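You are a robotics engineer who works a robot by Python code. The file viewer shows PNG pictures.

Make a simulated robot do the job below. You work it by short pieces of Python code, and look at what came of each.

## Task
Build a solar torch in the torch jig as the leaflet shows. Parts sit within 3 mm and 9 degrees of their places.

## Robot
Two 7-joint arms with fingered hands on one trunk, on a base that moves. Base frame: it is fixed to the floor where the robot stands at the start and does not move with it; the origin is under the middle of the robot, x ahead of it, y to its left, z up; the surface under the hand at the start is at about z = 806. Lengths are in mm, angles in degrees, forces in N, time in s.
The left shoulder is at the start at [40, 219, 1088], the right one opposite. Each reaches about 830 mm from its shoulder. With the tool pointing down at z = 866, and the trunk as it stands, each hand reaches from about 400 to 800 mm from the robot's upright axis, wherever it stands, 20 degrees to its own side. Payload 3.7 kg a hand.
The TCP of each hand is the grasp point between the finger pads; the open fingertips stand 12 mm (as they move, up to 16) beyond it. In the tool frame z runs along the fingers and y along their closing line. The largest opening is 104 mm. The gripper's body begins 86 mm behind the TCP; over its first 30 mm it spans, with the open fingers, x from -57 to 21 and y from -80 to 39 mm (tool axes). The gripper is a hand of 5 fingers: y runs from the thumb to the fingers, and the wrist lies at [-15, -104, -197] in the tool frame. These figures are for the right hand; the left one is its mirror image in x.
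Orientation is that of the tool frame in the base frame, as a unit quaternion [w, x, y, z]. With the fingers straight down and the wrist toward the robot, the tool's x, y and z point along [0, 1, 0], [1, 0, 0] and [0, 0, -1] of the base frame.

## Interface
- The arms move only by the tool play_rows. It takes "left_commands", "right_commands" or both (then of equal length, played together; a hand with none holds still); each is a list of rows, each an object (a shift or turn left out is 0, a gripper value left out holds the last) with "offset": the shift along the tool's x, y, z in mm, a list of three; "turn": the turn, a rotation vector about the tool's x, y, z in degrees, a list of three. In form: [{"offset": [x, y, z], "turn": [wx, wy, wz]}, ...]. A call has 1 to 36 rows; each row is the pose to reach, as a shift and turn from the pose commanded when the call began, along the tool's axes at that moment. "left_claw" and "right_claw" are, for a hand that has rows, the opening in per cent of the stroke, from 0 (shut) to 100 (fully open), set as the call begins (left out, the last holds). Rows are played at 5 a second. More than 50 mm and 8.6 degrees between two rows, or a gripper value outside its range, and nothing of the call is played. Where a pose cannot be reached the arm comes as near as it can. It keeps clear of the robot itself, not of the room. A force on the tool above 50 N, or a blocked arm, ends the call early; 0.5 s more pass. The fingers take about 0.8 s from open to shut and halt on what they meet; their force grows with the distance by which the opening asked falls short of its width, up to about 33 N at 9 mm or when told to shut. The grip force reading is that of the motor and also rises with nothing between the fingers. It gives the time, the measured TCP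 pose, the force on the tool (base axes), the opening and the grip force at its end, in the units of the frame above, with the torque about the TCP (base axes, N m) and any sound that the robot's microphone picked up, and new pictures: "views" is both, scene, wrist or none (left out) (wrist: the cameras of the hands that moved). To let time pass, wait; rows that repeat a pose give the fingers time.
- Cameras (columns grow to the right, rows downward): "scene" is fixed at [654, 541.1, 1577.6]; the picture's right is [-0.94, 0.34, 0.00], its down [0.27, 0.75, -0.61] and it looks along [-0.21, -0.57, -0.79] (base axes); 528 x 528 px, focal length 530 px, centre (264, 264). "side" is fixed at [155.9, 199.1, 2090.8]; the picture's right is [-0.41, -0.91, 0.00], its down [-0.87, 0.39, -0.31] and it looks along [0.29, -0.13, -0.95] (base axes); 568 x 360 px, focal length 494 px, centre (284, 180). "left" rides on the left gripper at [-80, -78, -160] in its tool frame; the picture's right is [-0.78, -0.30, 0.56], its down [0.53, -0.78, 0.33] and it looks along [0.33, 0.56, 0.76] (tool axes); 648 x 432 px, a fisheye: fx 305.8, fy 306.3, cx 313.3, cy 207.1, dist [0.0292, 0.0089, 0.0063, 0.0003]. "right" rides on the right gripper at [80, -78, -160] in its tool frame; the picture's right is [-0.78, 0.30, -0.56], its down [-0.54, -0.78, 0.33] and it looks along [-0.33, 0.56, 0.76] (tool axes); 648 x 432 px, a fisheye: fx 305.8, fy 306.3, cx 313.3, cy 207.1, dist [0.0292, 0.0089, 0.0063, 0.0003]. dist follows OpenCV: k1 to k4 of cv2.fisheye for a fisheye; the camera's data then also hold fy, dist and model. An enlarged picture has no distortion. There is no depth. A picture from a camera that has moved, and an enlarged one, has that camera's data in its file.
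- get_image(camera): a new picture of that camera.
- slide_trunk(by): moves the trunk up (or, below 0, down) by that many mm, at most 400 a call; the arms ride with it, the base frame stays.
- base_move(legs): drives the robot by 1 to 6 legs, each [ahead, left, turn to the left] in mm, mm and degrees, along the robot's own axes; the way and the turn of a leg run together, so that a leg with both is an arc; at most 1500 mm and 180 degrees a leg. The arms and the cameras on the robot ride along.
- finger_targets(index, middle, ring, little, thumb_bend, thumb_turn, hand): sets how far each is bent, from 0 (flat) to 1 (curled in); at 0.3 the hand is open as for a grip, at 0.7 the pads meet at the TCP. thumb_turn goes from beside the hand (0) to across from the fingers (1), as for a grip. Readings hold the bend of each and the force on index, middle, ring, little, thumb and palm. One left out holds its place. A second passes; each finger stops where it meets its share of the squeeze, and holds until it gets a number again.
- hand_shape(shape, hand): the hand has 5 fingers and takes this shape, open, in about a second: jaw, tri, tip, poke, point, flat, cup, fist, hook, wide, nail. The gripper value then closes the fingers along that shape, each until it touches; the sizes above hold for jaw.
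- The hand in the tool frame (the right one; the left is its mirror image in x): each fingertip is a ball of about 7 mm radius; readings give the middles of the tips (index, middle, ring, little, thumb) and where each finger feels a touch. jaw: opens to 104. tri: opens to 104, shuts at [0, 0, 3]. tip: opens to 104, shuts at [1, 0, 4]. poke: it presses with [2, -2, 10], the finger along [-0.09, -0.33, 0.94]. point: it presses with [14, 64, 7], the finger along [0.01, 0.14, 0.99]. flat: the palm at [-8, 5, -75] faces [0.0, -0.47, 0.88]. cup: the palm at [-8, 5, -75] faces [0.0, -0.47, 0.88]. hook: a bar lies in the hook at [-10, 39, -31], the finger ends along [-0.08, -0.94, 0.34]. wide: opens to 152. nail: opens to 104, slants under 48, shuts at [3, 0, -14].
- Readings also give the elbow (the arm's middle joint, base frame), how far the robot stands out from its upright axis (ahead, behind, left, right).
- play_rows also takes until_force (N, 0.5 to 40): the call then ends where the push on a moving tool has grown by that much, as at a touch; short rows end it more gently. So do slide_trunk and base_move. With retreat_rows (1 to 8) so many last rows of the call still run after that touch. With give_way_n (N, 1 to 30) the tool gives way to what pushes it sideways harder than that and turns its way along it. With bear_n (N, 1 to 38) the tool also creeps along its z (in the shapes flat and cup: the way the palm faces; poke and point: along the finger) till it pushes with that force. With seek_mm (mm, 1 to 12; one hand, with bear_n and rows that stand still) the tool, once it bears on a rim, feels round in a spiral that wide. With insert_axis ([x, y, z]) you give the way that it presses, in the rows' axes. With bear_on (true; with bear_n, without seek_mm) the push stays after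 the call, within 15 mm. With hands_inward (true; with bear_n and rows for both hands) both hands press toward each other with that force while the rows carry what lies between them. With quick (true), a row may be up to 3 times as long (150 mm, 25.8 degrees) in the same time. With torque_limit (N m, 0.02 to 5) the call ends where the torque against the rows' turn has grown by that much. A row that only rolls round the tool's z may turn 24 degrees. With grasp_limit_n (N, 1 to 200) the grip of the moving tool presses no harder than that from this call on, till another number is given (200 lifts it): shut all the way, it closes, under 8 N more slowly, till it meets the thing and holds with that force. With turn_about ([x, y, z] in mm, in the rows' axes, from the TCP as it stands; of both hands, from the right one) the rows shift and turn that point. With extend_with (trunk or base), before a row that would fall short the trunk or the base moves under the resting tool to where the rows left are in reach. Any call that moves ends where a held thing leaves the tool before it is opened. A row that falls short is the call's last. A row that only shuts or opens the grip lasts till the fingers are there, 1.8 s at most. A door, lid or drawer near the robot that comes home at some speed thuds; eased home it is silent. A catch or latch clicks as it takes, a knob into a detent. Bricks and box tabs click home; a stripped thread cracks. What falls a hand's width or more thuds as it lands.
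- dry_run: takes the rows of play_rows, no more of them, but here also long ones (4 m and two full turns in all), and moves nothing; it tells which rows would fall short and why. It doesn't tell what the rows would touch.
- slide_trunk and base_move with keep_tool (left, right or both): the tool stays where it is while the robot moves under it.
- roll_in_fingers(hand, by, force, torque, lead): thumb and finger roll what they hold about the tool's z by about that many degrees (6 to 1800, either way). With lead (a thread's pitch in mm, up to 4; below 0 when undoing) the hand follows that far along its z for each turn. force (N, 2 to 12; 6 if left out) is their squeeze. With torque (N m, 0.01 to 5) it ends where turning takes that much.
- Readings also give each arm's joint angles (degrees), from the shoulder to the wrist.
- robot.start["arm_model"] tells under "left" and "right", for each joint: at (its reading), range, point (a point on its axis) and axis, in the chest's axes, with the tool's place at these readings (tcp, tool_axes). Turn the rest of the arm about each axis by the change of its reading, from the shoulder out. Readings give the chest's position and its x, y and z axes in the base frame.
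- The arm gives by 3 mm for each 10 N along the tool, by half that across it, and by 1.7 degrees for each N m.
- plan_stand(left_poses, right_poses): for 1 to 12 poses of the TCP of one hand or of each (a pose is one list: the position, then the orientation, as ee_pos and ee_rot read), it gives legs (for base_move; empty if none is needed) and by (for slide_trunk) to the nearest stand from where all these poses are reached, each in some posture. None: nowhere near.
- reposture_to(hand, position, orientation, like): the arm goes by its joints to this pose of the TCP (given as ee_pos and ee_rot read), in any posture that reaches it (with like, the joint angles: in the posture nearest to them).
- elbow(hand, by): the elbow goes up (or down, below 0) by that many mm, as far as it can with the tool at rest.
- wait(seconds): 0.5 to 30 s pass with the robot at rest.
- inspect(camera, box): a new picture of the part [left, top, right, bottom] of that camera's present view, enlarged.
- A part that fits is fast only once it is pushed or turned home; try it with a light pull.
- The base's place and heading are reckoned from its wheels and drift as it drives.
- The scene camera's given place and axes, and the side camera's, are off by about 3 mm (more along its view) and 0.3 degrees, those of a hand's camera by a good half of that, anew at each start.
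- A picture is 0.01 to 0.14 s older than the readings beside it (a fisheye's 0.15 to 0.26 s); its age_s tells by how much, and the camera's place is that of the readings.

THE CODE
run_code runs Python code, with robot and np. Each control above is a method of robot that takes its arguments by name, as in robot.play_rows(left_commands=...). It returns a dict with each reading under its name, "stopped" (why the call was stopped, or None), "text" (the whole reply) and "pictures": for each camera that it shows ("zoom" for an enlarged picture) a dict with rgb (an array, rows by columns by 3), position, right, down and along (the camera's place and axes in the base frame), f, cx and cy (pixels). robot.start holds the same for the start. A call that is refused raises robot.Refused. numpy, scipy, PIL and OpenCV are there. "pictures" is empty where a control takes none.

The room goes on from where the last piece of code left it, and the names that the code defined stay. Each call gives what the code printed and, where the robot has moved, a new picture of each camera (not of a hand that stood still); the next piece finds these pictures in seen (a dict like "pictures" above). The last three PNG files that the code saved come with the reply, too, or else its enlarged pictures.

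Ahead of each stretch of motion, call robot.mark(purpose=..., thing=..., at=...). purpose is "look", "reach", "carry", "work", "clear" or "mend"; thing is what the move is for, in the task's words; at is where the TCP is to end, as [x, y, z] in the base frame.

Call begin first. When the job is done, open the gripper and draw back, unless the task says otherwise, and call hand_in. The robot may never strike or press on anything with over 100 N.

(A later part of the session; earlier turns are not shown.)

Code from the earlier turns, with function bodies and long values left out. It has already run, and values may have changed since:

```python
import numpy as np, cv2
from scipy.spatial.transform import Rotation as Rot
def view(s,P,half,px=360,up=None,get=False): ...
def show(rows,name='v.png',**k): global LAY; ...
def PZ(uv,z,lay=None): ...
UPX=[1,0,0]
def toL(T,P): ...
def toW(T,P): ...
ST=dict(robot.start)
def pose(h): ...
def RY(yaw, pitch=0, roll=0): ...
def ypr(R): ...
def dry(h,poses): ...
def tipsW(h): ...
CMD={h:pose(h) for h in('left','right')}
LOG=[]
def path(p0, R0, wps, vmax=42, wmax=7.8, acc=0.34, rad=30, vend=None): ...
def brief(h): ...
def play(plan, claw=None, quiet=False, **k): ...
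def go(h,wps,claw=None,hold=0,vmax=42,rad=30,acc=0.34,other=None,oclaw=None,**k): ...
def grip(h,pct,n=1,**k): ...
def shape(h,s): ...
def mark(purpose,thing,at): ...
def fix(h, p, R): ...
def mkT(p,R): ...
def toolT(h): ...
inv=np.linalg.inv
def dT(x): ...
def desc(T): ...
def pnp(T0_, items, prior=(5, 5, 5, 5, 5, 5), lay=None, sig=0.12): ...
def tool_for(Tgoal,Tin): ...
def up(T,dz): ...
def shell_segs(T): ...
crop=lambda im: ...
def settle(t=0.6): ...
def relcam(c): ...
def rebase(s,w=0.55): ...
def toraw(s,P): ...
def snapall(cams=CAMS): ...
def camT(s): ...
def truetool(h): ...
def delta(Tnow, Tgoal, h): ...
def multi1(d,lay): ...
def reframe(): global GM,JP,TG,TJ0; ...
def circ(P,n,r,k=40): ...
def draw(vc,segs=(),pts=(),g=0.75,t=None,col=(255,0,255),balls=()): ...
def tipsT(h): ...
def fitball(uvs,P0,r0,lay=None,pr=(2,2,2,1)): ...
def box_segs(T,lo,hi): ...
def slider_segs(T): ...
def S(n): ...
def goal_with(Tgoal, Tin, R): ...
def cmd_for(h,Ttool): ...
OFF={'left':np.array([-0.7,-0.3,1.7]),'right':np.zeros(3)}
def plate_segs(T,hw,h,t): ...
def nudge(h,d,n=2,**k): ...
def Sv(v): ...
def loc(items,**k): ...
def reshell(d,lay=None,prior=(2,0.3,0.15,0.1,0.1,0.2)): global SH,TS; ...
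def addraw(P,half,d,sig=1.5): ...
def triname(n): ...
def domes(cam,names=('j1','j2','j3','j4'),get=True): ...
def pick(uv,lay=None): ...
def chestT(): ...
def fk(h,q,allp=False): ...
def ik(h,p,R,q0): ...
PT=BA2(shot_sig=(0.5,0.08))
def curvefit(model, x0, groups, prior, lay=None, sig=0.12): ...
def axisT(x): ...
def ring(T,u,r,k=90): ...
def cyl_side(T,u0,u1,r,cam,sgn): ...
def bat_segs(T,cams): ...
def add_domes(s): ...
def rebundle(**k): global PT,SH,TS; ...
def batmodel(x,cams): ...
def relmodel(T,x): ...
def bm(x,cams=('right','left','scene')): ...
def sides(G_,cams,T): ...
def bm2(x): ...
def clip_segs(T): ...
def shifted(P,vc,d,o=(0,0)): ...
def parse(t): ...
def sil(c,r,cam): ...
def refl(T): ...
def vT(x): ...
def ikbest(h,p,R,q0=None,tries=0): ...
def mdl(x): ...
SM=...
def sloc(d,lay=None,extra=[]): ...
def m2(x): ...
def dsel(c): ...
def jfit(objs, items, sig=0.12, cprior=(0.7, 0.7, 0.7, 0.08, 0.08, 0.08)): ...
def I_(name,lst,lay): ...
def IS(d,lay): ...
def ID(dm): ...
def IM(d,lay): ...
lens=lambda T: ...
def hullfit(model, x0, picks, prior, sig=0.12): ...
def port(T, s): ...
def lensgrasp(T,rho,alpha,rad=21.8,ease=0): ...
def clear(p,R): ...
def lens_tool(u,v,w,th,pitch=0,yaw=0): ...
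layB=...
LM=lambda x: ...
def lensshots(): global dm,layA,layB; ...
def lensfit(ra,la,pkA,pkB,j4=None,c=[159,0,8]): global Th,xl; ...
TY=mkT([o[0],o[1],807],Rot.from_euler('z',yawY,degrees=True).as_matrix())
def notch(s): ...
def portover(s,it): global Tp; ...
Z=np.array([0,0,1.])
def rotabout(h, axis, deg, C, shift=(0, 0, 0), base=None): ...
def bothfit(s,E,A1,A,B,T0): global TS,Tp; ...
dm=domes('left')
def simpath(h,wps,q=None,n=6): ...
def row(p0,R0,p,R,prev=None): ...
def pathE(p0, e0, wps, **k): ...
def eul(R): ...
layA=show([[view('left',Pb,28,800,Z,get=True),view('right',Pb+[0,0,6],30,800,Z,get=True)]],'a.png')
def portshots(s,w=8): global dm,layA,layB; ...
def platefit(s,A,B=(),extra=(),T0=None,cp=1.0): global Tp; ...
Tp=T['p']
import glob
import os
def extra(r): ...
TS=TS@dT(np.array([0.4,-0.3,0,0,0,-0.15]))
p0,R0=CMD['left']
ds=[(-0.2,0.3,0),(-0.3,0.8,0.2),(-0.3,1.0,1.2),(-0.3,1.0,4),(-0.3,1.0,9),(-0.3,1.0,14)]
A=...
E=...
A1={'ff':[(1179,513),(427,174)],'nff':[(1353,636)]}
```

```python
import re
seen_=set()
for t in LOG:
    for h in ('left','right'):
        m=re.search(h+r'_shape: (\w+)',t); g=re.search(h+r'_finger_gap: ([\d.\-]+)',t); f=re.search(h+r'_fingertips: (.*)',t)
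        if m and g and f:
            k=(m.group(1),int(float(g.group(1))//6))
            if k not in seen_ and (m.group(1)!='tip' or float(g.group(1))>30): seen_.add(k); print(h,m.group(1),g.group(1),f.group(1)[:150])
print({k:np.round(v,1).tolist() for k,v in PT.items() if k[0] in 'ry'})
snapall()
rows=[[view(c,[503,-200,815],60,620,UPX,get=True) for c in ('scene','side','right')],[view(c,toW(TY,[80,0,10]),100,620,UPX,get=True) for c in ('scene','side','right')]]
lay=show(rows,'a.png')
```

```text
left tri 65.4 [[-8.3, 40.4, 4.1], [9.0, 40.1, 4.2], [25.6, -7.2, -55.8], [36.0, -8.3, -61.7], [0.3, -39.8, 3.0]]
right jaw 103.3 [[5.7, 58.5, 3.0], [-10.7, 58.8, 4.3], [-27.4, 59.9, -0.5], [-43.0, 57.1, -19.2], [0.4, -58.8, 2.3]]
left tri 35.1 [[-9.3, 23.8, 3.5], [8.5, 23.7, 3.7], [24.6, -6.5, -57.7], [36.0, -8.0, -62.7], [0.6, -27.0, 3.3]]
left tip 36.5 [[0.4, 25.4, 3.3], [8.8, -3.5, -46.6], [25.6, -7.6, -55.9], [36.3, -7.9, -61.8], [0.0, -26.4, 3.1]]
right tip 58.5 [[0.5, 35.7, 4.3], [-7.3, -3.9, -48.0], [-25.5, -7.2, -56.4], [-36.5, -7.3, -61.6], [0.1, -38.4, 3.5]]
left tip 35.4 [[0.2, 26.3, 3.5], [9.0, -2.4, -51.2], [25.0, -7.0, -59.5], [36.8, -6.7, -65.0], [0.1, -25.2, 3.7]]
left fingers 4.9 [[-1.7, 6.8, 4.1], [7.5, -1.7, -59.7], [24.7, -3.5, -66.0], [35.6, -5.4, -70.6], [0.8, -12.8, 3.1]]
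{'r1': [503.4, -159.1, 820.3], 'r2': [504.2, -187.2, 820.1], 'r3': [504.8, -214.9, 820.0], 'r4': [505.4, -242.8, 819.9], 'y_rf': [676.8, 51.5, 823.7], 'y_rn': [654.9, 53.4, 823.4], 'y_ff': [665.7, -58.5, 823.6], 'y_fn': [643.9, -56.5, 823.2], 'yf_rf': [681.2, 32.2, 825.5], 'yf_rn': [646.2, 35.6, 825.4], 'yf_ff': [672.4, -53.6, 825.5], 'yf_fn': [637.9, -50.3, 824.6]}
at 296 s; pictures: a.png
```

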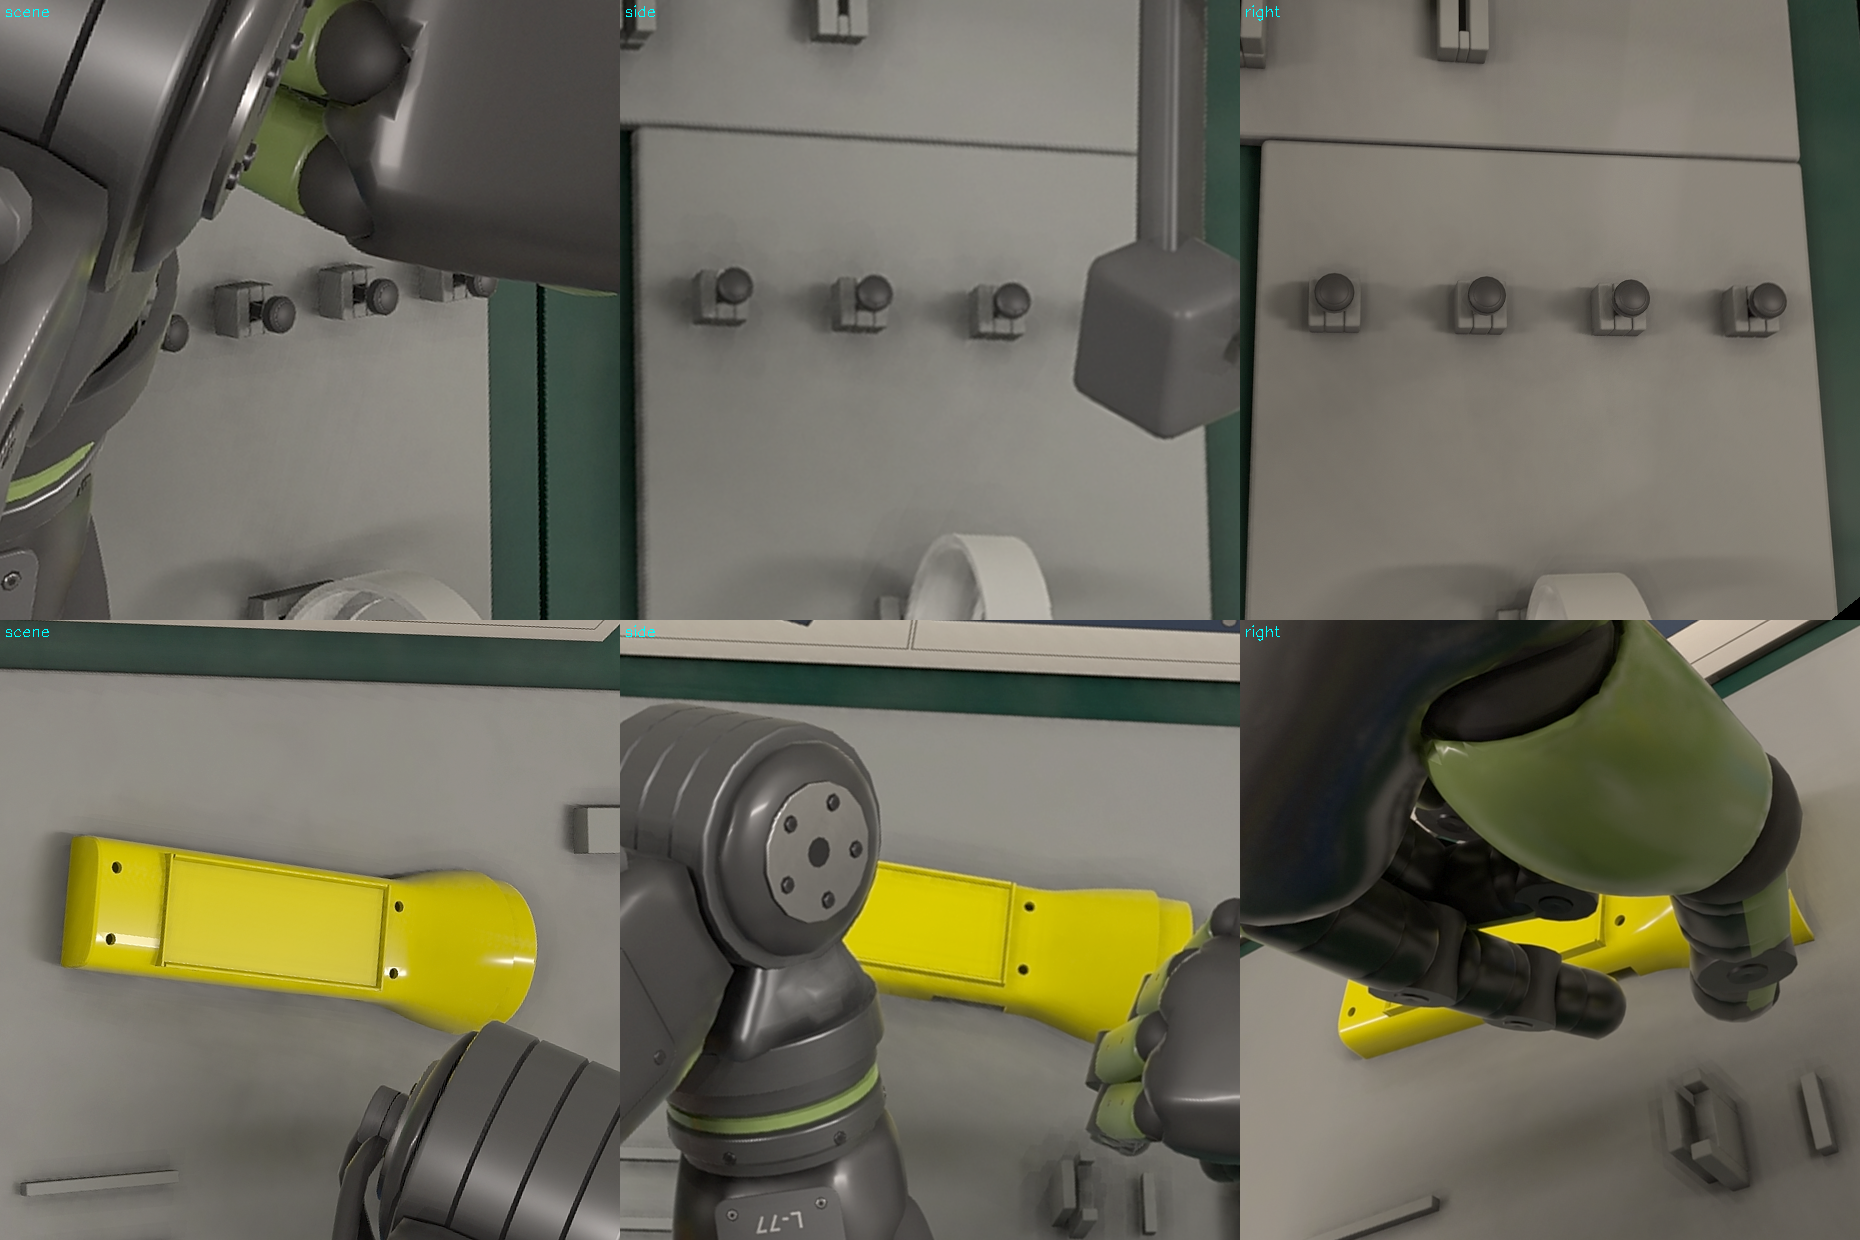

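```python
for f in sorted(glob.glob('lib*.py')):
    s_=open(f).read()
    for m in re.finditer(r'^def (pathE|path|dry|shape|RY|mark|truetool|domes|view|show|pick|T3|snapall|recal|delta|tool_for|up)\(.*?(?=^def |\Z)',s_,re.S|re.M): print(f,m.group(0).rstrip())
print(CMD['left'][0],eul(CMD['left'][1]),OFF)
pY=toW(TY,[65,0,12.7]); print(pY)
pl=pathE(CMD['left'][0],eul(CMD['left'][1]),[((465,18,900),(-165,-10,14)),((560,10,915),(-90,-4,5)),(pY+[0,0,60],(-5.8,0,0))],rad=40)
pr=path(*CMD['right'],[((520,-190,875),RY(80,0,0))],vmax=25)
print(len(pl),len(pr)); print(dry('left',pl)); print(dry('right',pr))
```

```text
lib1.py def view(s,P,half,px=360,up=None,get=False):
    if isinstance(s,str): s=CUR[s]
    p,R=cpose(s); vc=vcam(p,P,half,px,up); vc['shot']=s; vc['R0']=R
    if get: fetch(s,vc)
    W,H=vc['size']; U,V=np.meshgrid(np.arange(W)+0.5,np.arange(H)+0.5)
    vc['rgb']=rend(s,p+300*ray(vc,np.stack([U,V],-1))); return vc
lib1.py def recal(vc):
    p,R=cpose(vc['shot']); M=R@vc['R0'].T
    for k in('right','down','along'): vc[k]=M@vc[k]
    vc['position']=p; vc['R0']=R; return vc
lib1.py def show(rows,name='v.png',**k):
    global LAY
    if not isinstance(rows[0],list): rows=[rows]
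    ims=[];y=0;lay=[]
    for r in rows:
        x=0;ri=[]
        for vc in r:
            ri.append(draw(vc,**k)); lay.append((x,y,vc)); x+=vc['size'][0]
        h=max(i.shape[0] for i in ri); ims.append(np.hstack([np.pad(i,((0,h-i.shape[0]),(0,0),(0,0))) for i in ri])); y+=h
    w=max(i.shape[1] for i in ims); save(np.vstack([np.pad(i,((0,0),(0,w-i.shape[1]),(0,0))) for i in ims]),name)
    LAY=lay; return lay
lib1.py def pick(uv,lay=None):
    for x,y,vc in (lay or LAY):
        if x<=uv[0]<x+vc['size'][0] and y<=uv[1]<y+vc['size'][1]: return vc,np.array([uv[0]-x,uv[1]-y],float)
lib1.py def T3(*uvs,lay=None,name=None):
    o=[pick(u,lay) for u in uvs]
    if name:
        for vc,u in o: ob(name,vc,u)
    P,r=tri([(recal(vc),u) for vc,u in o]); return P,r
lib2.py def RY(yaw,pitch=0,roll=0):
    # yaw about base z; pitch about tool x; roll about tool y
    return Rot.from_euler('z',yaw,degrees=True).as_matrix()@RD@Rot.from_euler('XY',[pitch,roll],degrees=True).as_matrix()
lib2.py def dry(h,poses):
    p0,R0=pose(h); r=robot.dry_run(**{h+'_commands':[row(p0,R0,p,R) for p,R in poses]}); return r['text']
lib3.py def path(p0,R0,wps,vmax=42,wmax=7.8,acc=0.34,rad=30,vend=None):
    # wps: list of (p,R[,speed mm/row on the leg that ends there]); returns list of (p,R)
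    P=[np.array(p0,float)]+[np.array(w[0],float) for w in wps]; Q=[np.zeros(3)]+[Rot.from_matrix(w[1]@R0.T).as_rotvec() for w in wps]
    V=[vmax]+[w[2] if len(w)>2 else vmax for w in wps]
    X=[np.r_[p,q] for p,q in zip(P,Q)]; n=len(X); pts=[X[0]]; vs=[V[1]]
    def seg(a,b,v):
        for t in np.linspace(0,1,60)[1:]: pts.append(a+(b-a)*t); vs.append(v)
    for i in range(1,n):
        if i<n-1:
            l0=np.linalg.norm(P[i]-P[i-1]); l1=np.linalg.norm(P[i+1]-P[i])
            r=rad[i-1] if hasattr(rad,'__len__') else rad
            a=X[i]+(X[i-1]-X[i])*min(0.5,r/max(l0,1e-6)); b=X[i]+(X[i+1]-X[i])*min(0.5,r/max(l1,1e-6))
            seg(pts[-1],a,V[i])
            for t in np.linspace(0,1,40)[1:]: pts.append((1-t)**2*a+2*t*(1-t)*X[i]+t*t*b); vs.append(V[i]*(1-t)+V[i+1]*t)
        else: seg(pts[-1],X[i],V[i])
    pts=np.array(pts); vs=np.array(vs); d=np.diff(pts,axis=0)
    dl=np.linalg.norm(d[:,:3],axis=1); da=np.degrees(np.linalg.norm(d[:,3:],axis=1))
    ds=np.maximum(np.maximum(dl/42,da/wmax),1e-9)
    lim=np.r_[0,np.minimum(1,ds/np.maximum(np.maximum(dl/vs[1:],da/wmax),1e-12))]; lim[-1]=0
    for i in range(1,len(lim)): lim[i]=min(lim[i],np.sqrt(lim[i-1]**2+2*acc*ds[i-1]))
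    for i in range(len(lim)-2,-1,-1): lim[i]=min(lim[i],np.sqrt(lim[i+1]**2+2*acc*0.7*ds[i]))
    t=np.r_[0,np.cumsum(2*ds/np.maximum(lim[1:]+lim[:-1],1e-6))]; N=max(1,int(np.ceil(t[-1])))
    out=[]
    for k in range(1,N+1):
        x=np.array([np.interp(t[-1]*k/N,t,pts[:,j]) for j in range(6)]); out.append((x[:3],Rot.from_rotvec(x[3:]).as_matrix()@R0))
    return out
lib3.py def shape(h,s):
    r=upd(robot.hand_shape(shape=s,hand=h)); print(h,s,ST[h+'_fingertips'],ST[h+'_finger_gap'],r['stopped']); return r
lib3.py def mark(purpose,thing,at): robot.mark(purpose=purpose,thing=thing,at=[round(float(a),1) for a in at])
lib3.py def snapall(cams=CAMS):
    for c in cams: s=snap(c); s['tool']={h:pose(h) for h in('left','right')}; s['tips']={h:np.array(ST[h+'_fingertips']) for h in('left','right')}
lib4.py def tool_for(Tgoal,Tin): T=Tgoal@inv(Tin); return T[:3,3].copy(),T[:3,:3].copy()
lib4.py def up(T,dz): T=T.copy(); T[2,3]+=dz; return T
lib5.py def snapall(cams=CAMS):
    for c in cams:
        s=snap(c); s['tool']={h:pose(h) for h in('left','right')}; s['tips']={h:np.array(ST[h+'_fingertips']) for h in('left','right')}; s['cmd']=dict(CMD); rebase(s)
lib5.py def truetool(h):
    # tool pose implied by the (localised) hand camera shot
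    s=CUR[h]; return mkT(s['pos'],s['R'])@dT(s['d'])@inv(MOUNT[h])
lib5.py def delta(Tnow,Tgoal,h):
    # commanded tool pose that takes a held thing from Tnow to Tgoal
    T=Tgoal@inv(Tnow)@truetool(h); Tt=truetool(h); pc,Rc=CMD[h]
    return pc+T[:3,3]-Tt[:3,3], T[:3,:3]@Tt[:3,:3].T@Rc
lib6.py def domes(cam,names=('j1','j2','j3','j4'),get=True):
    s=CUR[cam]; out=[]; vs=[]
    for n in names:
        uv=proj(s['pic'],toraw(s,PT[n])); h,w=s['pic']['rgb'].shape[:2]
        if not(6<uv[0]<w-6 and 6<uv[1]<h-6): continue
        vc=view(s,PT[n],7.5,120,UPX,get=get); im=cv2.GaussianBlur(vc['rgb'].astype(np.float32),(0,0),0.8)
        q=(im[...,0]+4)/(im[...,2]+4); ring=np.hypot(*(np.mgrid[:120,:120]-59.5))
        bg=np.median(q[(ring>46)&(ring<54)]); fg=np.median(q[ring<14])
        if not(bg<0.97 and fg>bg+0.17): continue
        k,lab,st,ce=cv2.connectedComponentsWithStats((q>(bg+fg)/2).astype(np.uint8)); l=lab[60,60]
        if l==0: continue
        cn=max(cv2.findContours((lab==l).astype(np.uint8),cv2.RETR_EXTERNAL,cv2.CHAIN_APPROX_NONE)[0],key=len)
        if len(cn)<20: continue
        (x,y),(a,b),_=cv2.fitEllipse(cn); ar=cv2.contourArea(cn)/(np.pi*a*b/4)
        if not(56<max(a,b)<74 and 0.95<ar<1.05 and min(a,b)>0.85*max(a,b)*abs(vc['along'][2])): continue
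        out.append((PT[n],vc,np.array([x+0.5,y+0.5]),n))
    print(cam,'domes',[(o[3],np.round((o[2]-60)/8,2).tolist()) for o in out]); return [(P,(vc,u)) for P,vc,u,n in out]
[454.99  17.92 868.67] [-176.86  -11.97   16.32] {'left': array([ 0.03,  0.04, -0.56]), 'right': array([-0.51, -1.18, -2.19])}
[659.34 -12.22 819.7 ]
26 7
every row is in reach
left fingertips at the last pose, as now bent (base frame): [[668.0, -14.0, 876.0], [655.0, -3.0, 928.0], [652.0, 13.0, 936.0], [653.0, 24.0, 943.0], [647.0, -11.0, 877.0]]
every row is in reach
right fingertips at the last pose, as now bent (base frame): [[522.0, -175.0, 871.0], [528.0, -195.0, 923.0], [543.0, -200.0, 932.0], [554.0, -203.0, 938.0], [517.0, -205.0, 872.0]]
at 296 s; pictures: scene, side
```

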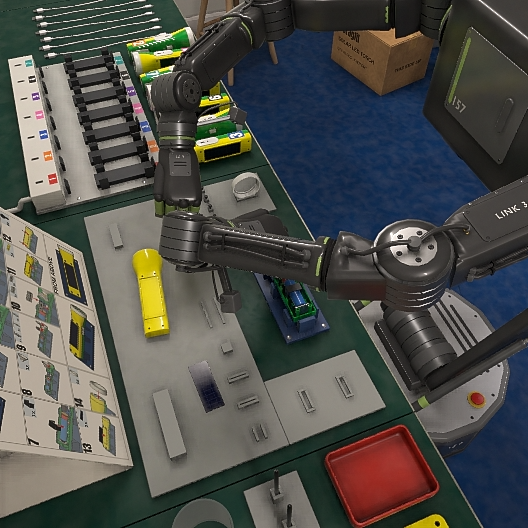

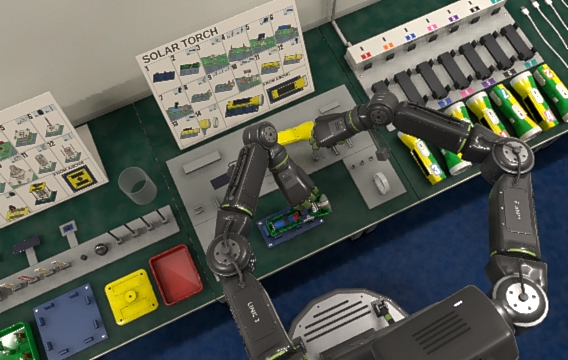

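```python
mark('reach','yellow upper shell',pY)
r=play({'left':pl,'right':pr},{'left':55})
shape('left','tri')
snapall()
rows=[[view('left',toW(TY,[u,0,10]),h,640,Z,get=True) for u,h in ((10,30),(95,30),(145,38))],
      [view('scene',toW(TY,[5,0,12]),30,640,UPX,get=True),view('scene',toW(TY,[125,0,12]),45,640,UPX,get=True),view('side',toW(TY,[125,0,12]),45,640,UPX,get=True)]]
lay=show(rows,'a.png')
```

```text
left p=[661.3 -13.1 879. ] ypr=[-5.75 -0.16  0.01] F=[-0.4 -0.3  0.1] gap=56.0 grip=0.1 ff=[0.0, 0.0, 0.1, 0.0, 0.1, 0.1] err [ 1.96 -0.88 -0.7 ]
right p=[ 520.4 -192.   872.6] ypr=[80.13 -0.16 -0.56] F=[-0.5  0.5  0. ] gap=11.4 grip=0.0 ff=[0.0, 0.1, 0.1, 0.1, 0.1, 0.1] err [ 0.4 -2.  -2.4]
  t 301.0 stopped: None | left joints allow a turn about the tool's z of: [60.0, -50.0] | right joints allow a turn about the tool's z of: [210.0, -120.0]
left tri [[-8.0, 56.1, 3.6], [8.5, 52.9, 3.2], [24.9, -8.0, -55.1], [36.1, -7.6, -61.7], [-0.2, -58.9, 2.0]] 94.9 None
at 302 s; pictures: scene, right, left, side, a.png
```

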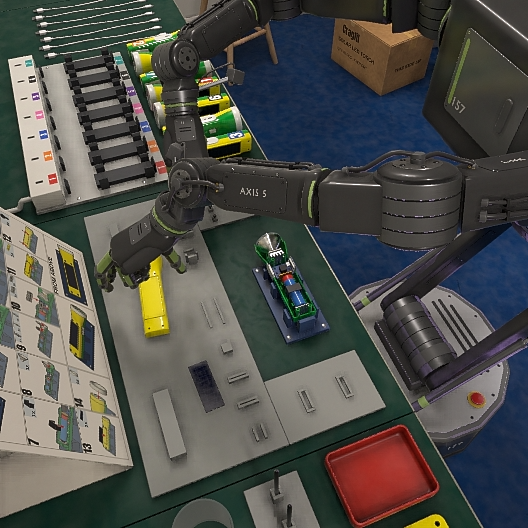

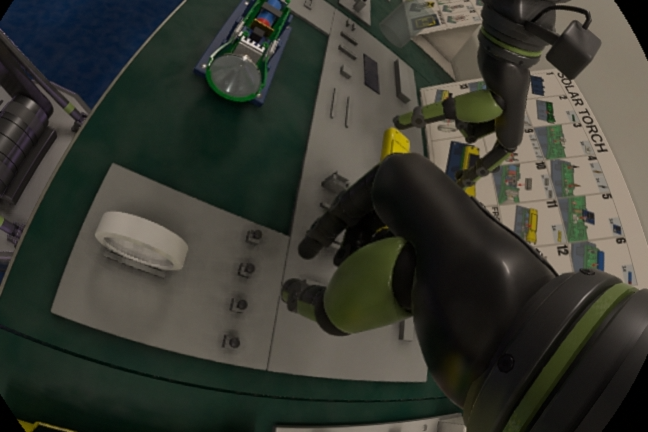

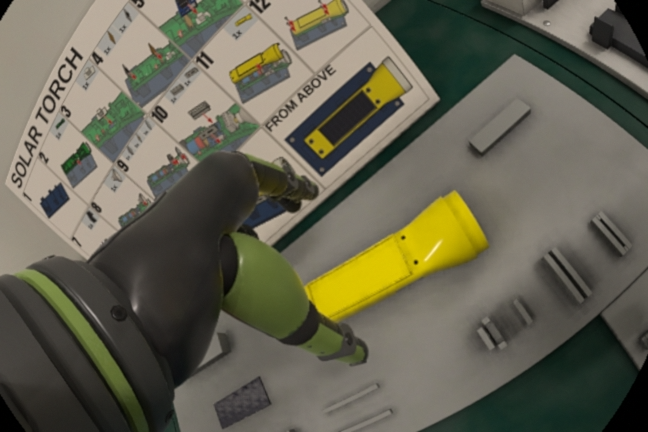

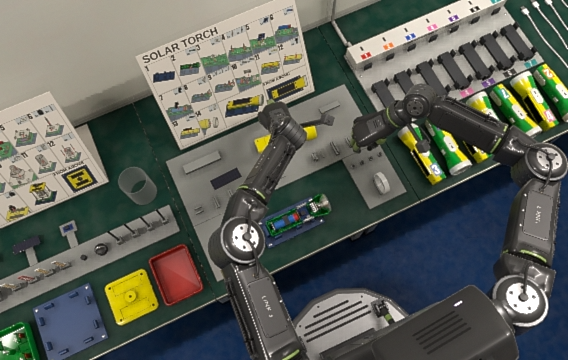

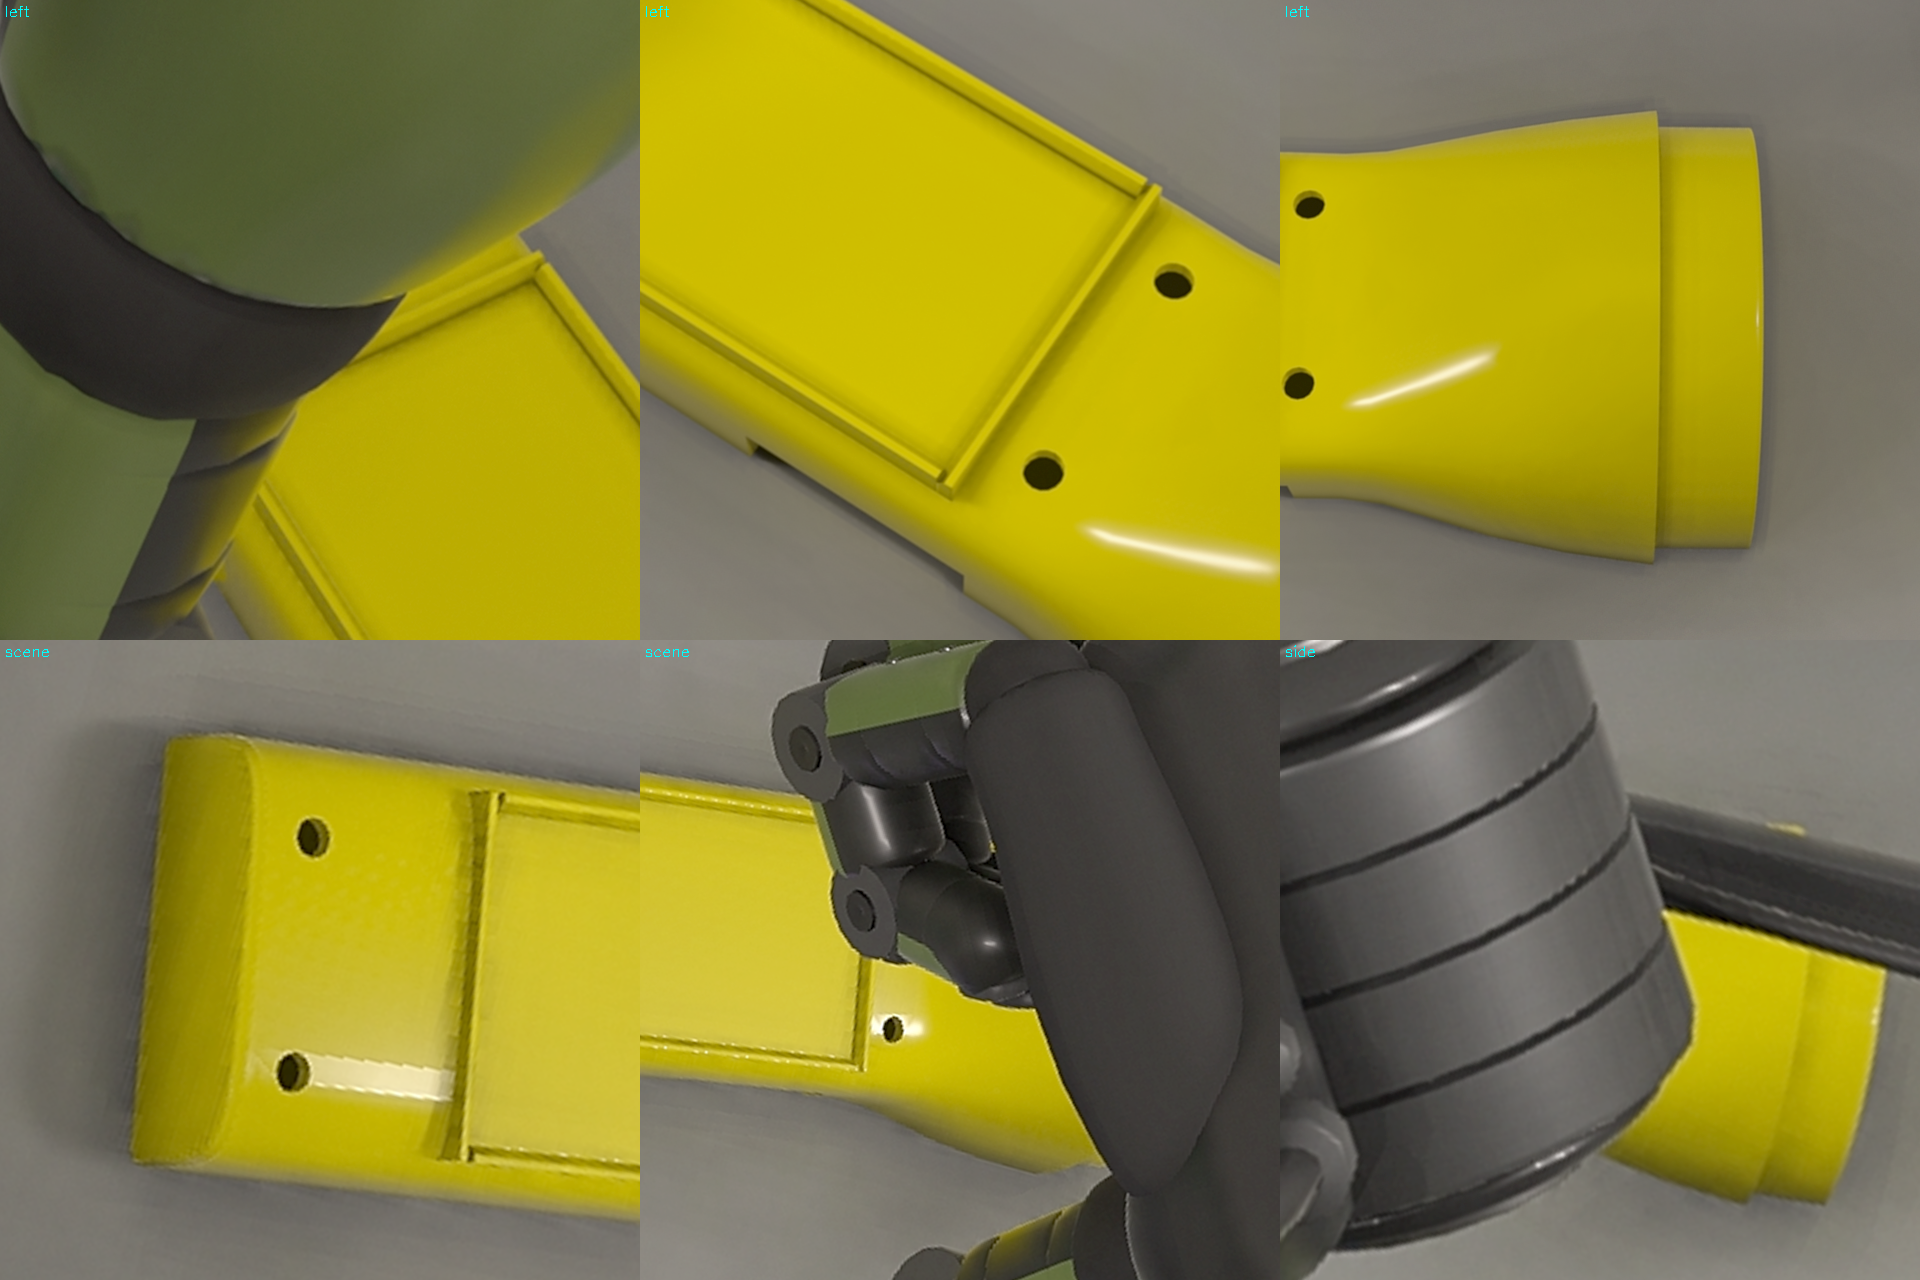

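```python
YM=dict(SM); YM.update({'rf':(0,11,16.5),'rn':(0,-11,16.5),'ff':(110.3,11,16.5),'fn':(110.3,-11,16.5)})
def IY(d,lay): return [('y',YM[n],pick(u,lay)) for n,us in d.items() for u in (us if isinstance(us,list) else [us])]
it=IY({'ff':[(1174,281),(1309,205)],'fn':[(1043,470),(1299,383),(892,1029)],'nnr':(752,454),'nnf':(964,591),'hn':[(1652,563),(1748,1203)],'tn':[(1750,548),(1826,1203)],'rf':(313,837),'rn':(292,1073)},lay)
T=jfit({'y':(TY,(1,1,0.3,0.1,0.1,0.5))},it,cprior=(1,1,1,.08,.08,.08)); TY=T['y']; print(desc(TY))
print('tool in shell',desc(inv(TY)@truetool('left')),OFF)
for n,u,w in [('fr fn outer top',(953,484),18.5),('fr ff outer top',(1161,189),18.5),('inner fn',(941,472),18.5),('inner ff',(1146,180),18.5),('rear far outer',(541,251),18.5),('rear far inner',(545,266),18.5),('scene rf',(487,793),18.5),('scene rn',(459,1159),18.5)]:
    print(n,toL(TY,PZ(u,TY[2,3]+w,lay)))
```

```text
shot left [ 0.23  0.5  -0.42 -0.07 -0.   -0.08]
  y d [ 0.35 -0.05 -0.25  0.04 -0.05  0.08] sd [0.11 0.09 0.2  0.1  0.08 0.05]
 res [0.05 0.11 0.08 0.09 0.23 0.27 0.27 0.03 0.39 0.15 0.09 0.05 0.11]
p=[665.77  52.1  806.75] rot=[ -0.01  -0.07 -95.68]
tool in shell p=[66.12  1.2  72.46] rot=[  -0.24 -179.99   -0.06] {'left': array([ 1.05, -1.52, -0.44]), 'right': array([-0.51, -1.18, -2.19])}
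fr fn outer top [104.65 -17.09  18.42]
fr ff outer top [104.76  17.35  18.4 ]
inner fn [103.15 -16.75  18.42]
inner ff [103.12  17.37  18.4 ]
rear far outer [17.92 17.65 18.47]
rear far inner [19.55 17.07 18.47]
scene rf [17.7  17.18 18.47]
scene rn [ 17.95 -17.37  18.5 ]
at 302 s; pictures: none, as the robot has not moved
```

```python
Tt=truetool('left'); Tg=mkT(toW(TY,[65,0.5,12.9]),RY(-5.68,0,0))
pg,Rg=delta(Tt,Tg,'left'); print(pg,eul(Rg))
mark('reach','yellow upper shell',pg)
r=go('left',[(pg+[0,0,18],Rg,20),(pg,Rg,7)],claw=55,rad=8)
r=grip('left',0,n=1,grasp_limit_n=10)
print(ST['left_fingertips'])
snapall()
rows=[[view('left',toW(TY,[u,0,10]),h,640,Z,get=True) for u,h in ((55,36),(95,30),(145,38))],
      [view('scene',toW(TY,[5,0,12]),30,640,UPX,get=True),view('scene',toW(TY,[65,0,12]),45,640,UPX,get=True),view('right',toW(TY,[110,0,12]),55,640,Z,get=True)]]
lay=show(rows,'a.png')
```

```text
[658.78 -11.09 820.14] [-5.65  0.07  0.04]
left p=[657.3 -11.5 820.3] ypr=[-6.   -0.16  0.01] F=[-0.7 -0.3 -0.5] gap=55.9 grip=0.1 ff=[0.1, 0.0, 0.0, 0.0, 0.0, 0.1] err [-1.48 -0.41  0.16]
  t 303.8 stopped: None | left joints allow a turn about the tool's z of: [50.0, -40.0]
left p=[657.3 -11.2 820.6] ypr=[-6.   -0.16  0.01] F=[0.1 0.4 0.1] gap=35.3 grip=9.7 ff=[2.8, 2.7, 0.0, 0.0, 5.6, 0.0] err [-1.48 -0.11  0.46]
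  t 305.1 stopped: None | left_mean force: [-0.04, -0.28, 0.2] | left_touch: [[-9.3, 18.6, 4.2], [8.6, 19.2, 4.0], -, -, [0.3, -20.5, 4.1]] | right_mean force: [0.25, -0.02, 0.28] | left joints allow a turn about the tool's z of: [50.0, -40.0]
[[-8.7, 24.3, 3.4], [9.2, 23.9, 4.3], [24.9, -6.8, -56.6], [36.1, -7.6, -63.2], [-0.5, -26.2, 2.5]]
at 305 s; pictures: scene, left, side, a.png
```

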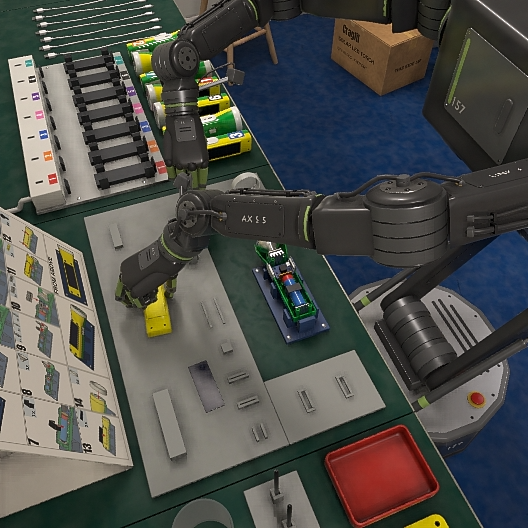

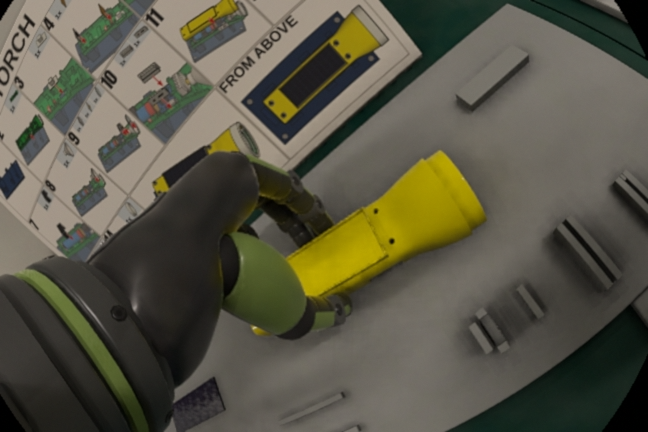

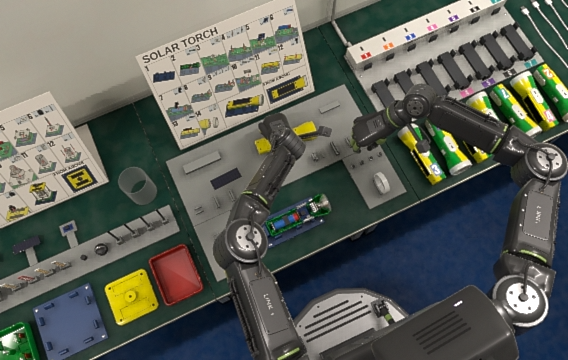

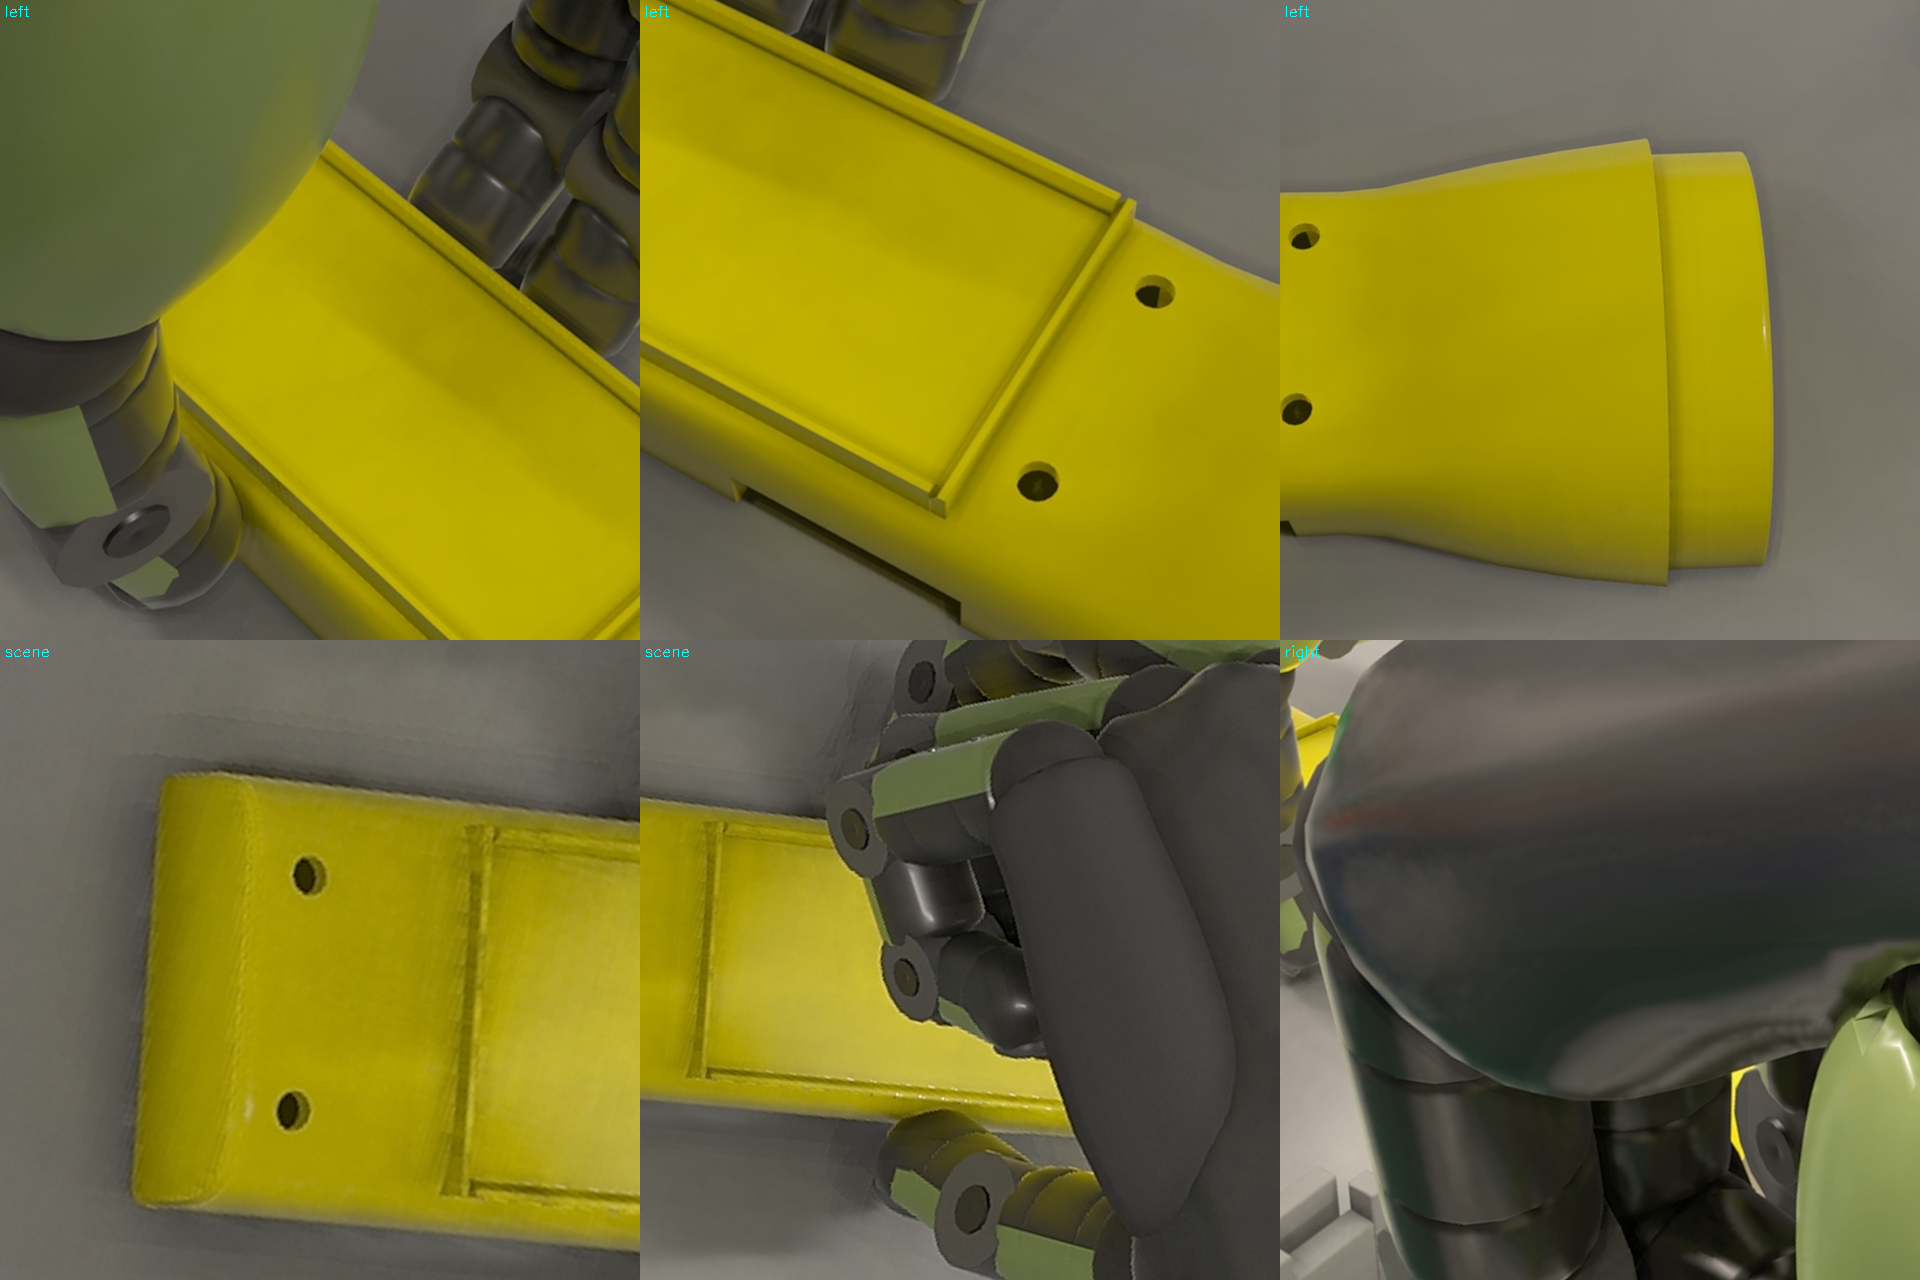

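```python
YM.update({'Ffn':(104.7,-17.3,18.45),'Fff':(104.7,17.3,18.45),'Frn':(17.9,-17.3,18.45),'Frf':(17.9,17.3,18.45)})
it=IY({'ff':[(1155,291),(1305,236)],'fn':[(1038,481),(1297,409)],'nnr':(735,501),'nnf':(960,625),'hn':[(1666,585)],'tn':[(1763,565)],'rf':(310,875),'rn':(293,1111),'Ffn':(945,503),'Fff':(1136,202)},lay)
T=jfit({'y':(TY,(2,3,0.4,1,0.3,2))},it,cprior=(1,1,1,.08,.08,.08)); TYn=T['y']; print(desc(TYn))
TinY=inv(truetool('left'))@TYn; print('tool in shell',desc(inv(TinY)),OFF)
TSf=mkT(TS[:3,3],Rot.from_euler('z',-88.77,degrees=True).as_matrix())
pg,Rg=tool_for(up(TSf,32),TinY); print(pg,eul(Rg))
pc,Rc=CMD['left']
pl=path(pc,Rc,[(pc+[0,0,45],Rc,14),(pc+[-40,12,88],Rc),(pg+[25,-6,22],Rg),(pg,Rg,12)],rad=25)
print(len(pl),dry('left',pl))
for p,R in pl: print(p,eul(R))
```

```text
shot left [-0.1  -0.19  0.59  0.01  0.01 -0.01]
  y d [ 0.27 -3.53  0.05  0.32  0.25  0.96] sd [0.27 0.13 0.37 0.33 0.21 0.13]
 res [0.1  0.11 0.08 0.11 0.14 0.18 0.12 0.02 0.03 0.02 0.19 0.06]
p=[662.23  52.18 806.79] rot=[  0.44  -0.15 -94.72]
tool in shell p=[63.74  1.87 13.77] rot=[  1.9  179.73  -0.33] {'left': array([-0.02, -0.45,  0.21]), 'right': array([-0.51, -1.18, -2.19])}
[434.66  52.78 888.48] [ 0.02  0.2  -0.26]
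13 every row is in reach
left fingertips at the last pose, as now bent (base frame): [[460.0, 42.0, 884.0], [460.0, 60.0, 884.0], [429.0, 77.0, 945.0], [428.0, 88.0, 951.0], [409.0, 51.0, 885.0]]
[658.78 -11.09 826.31] [-5.65  0.07  0.04]
[658.78 -11.09 839.29] [-5.65  0.07  0.04]
[657.52 -10.71 854.65] [-5.65  0.07  0.04]
[646.41  -7.38 878.  ] [-5.65  0.07  0.04]
[619.72   0.58 902.4 ] [-5.49  0.08  0.03]
[583.14  11.18 908.67] [-4.38  0.1  -0.03]
[545.65  21.99 909.22] [-3.04  0.13 -0.1 ]
[508.81  32.61 909.76] [-1.73  0.16 -0.17]
[478.72  41.28 910.08] [-0.66  0.19 -0.23]
[457.37  47.18 905.81] [-0.09  0.2  -0.26]
[445.81  50.1  898.3 ] [ 0.02  0.2  -0.26]
[437.84  52.01 891.29] [ 0.02  0.2  -0.26]
[434.66  52.78 888.48] [ 0.02  0.2  -0.26]
at 305 s; pictures: scene, side
```

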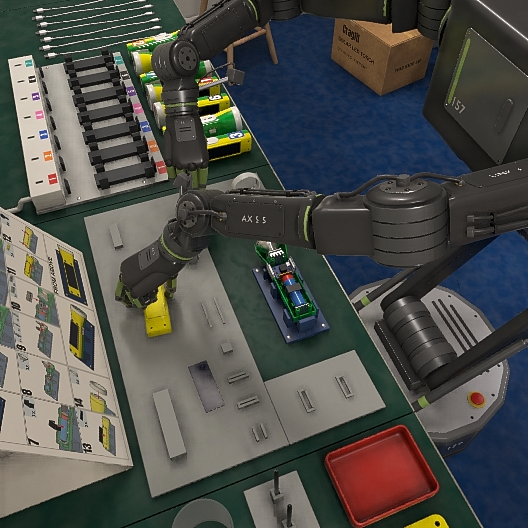

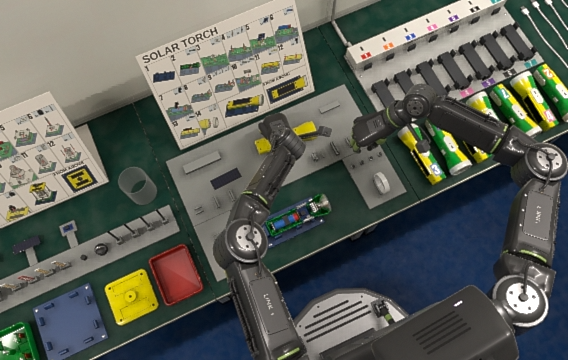

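```python
pg,Rg=tool_for(up(TSf,18),TinY)
pl=path(pc,Rc,[(pc+[0,0,45],Rc,14),(pc+[-40,12,88],Rc),(pg+[0,0,34],Rg),(pg,Rg,8)],rad=[25,25,20])
for p,R in pl[-8:]: print(p-pg)
mark('carry','yellow upper shell',pg-[0,0,18])
r=play({'left':pl})
def shellshots(w):
    global dm,layA,layB
    snapall(); dm=domes('right')+domes('left')
    layA=show([[view('left',toW(TS,[97,-15,w/2+6]),32,900,Z,get=True),view('left',toW(TS,[146,-15,w/2+4]),32,900,Z,get=True)],
               [view('scene',toW(TS,[5,0,w/2+6]),36,900,UPX,get=True),view('right',toW(TS,[150,0,w/2+8]),42,900,Z,get=True)]],'a.png')
shellshots(18)
```

```text
[102.85 -28.98  33.81]
[ 64.36 -18.13  33.88]
[31.94 -9.   33.94]
[ 8.54 -2.41 32.09]
[ 0.2  -0.06 20.31]
[ 0.    0.   12.11]
[0.   0.   4.45]
[0. 0. 0.]
left p=[432.7  51.8 874.5] ypr=[ 0.    0.   -0.49] F=[ 0.5  0.2 -0.9] gap=34.6 grip=10.4 ff=[4.3, 4.4, 0.0, 0.0, 9.0, 0.0] err [-1.96 -0.98  0.02]
  t 308.3 stopped: None | left_touch: [[-9.2, 19.1, 5.6], [8.4, 19.3, 5.5], -, -, [0.0, -20.9, 4.1]] | left joints allow a turn about the tool's z of: [60.0, -90.0]
right domes []
left domes [('j3', [2.48, -0.87])]
at 308 s; pictures: scene, left, side, a.png
```

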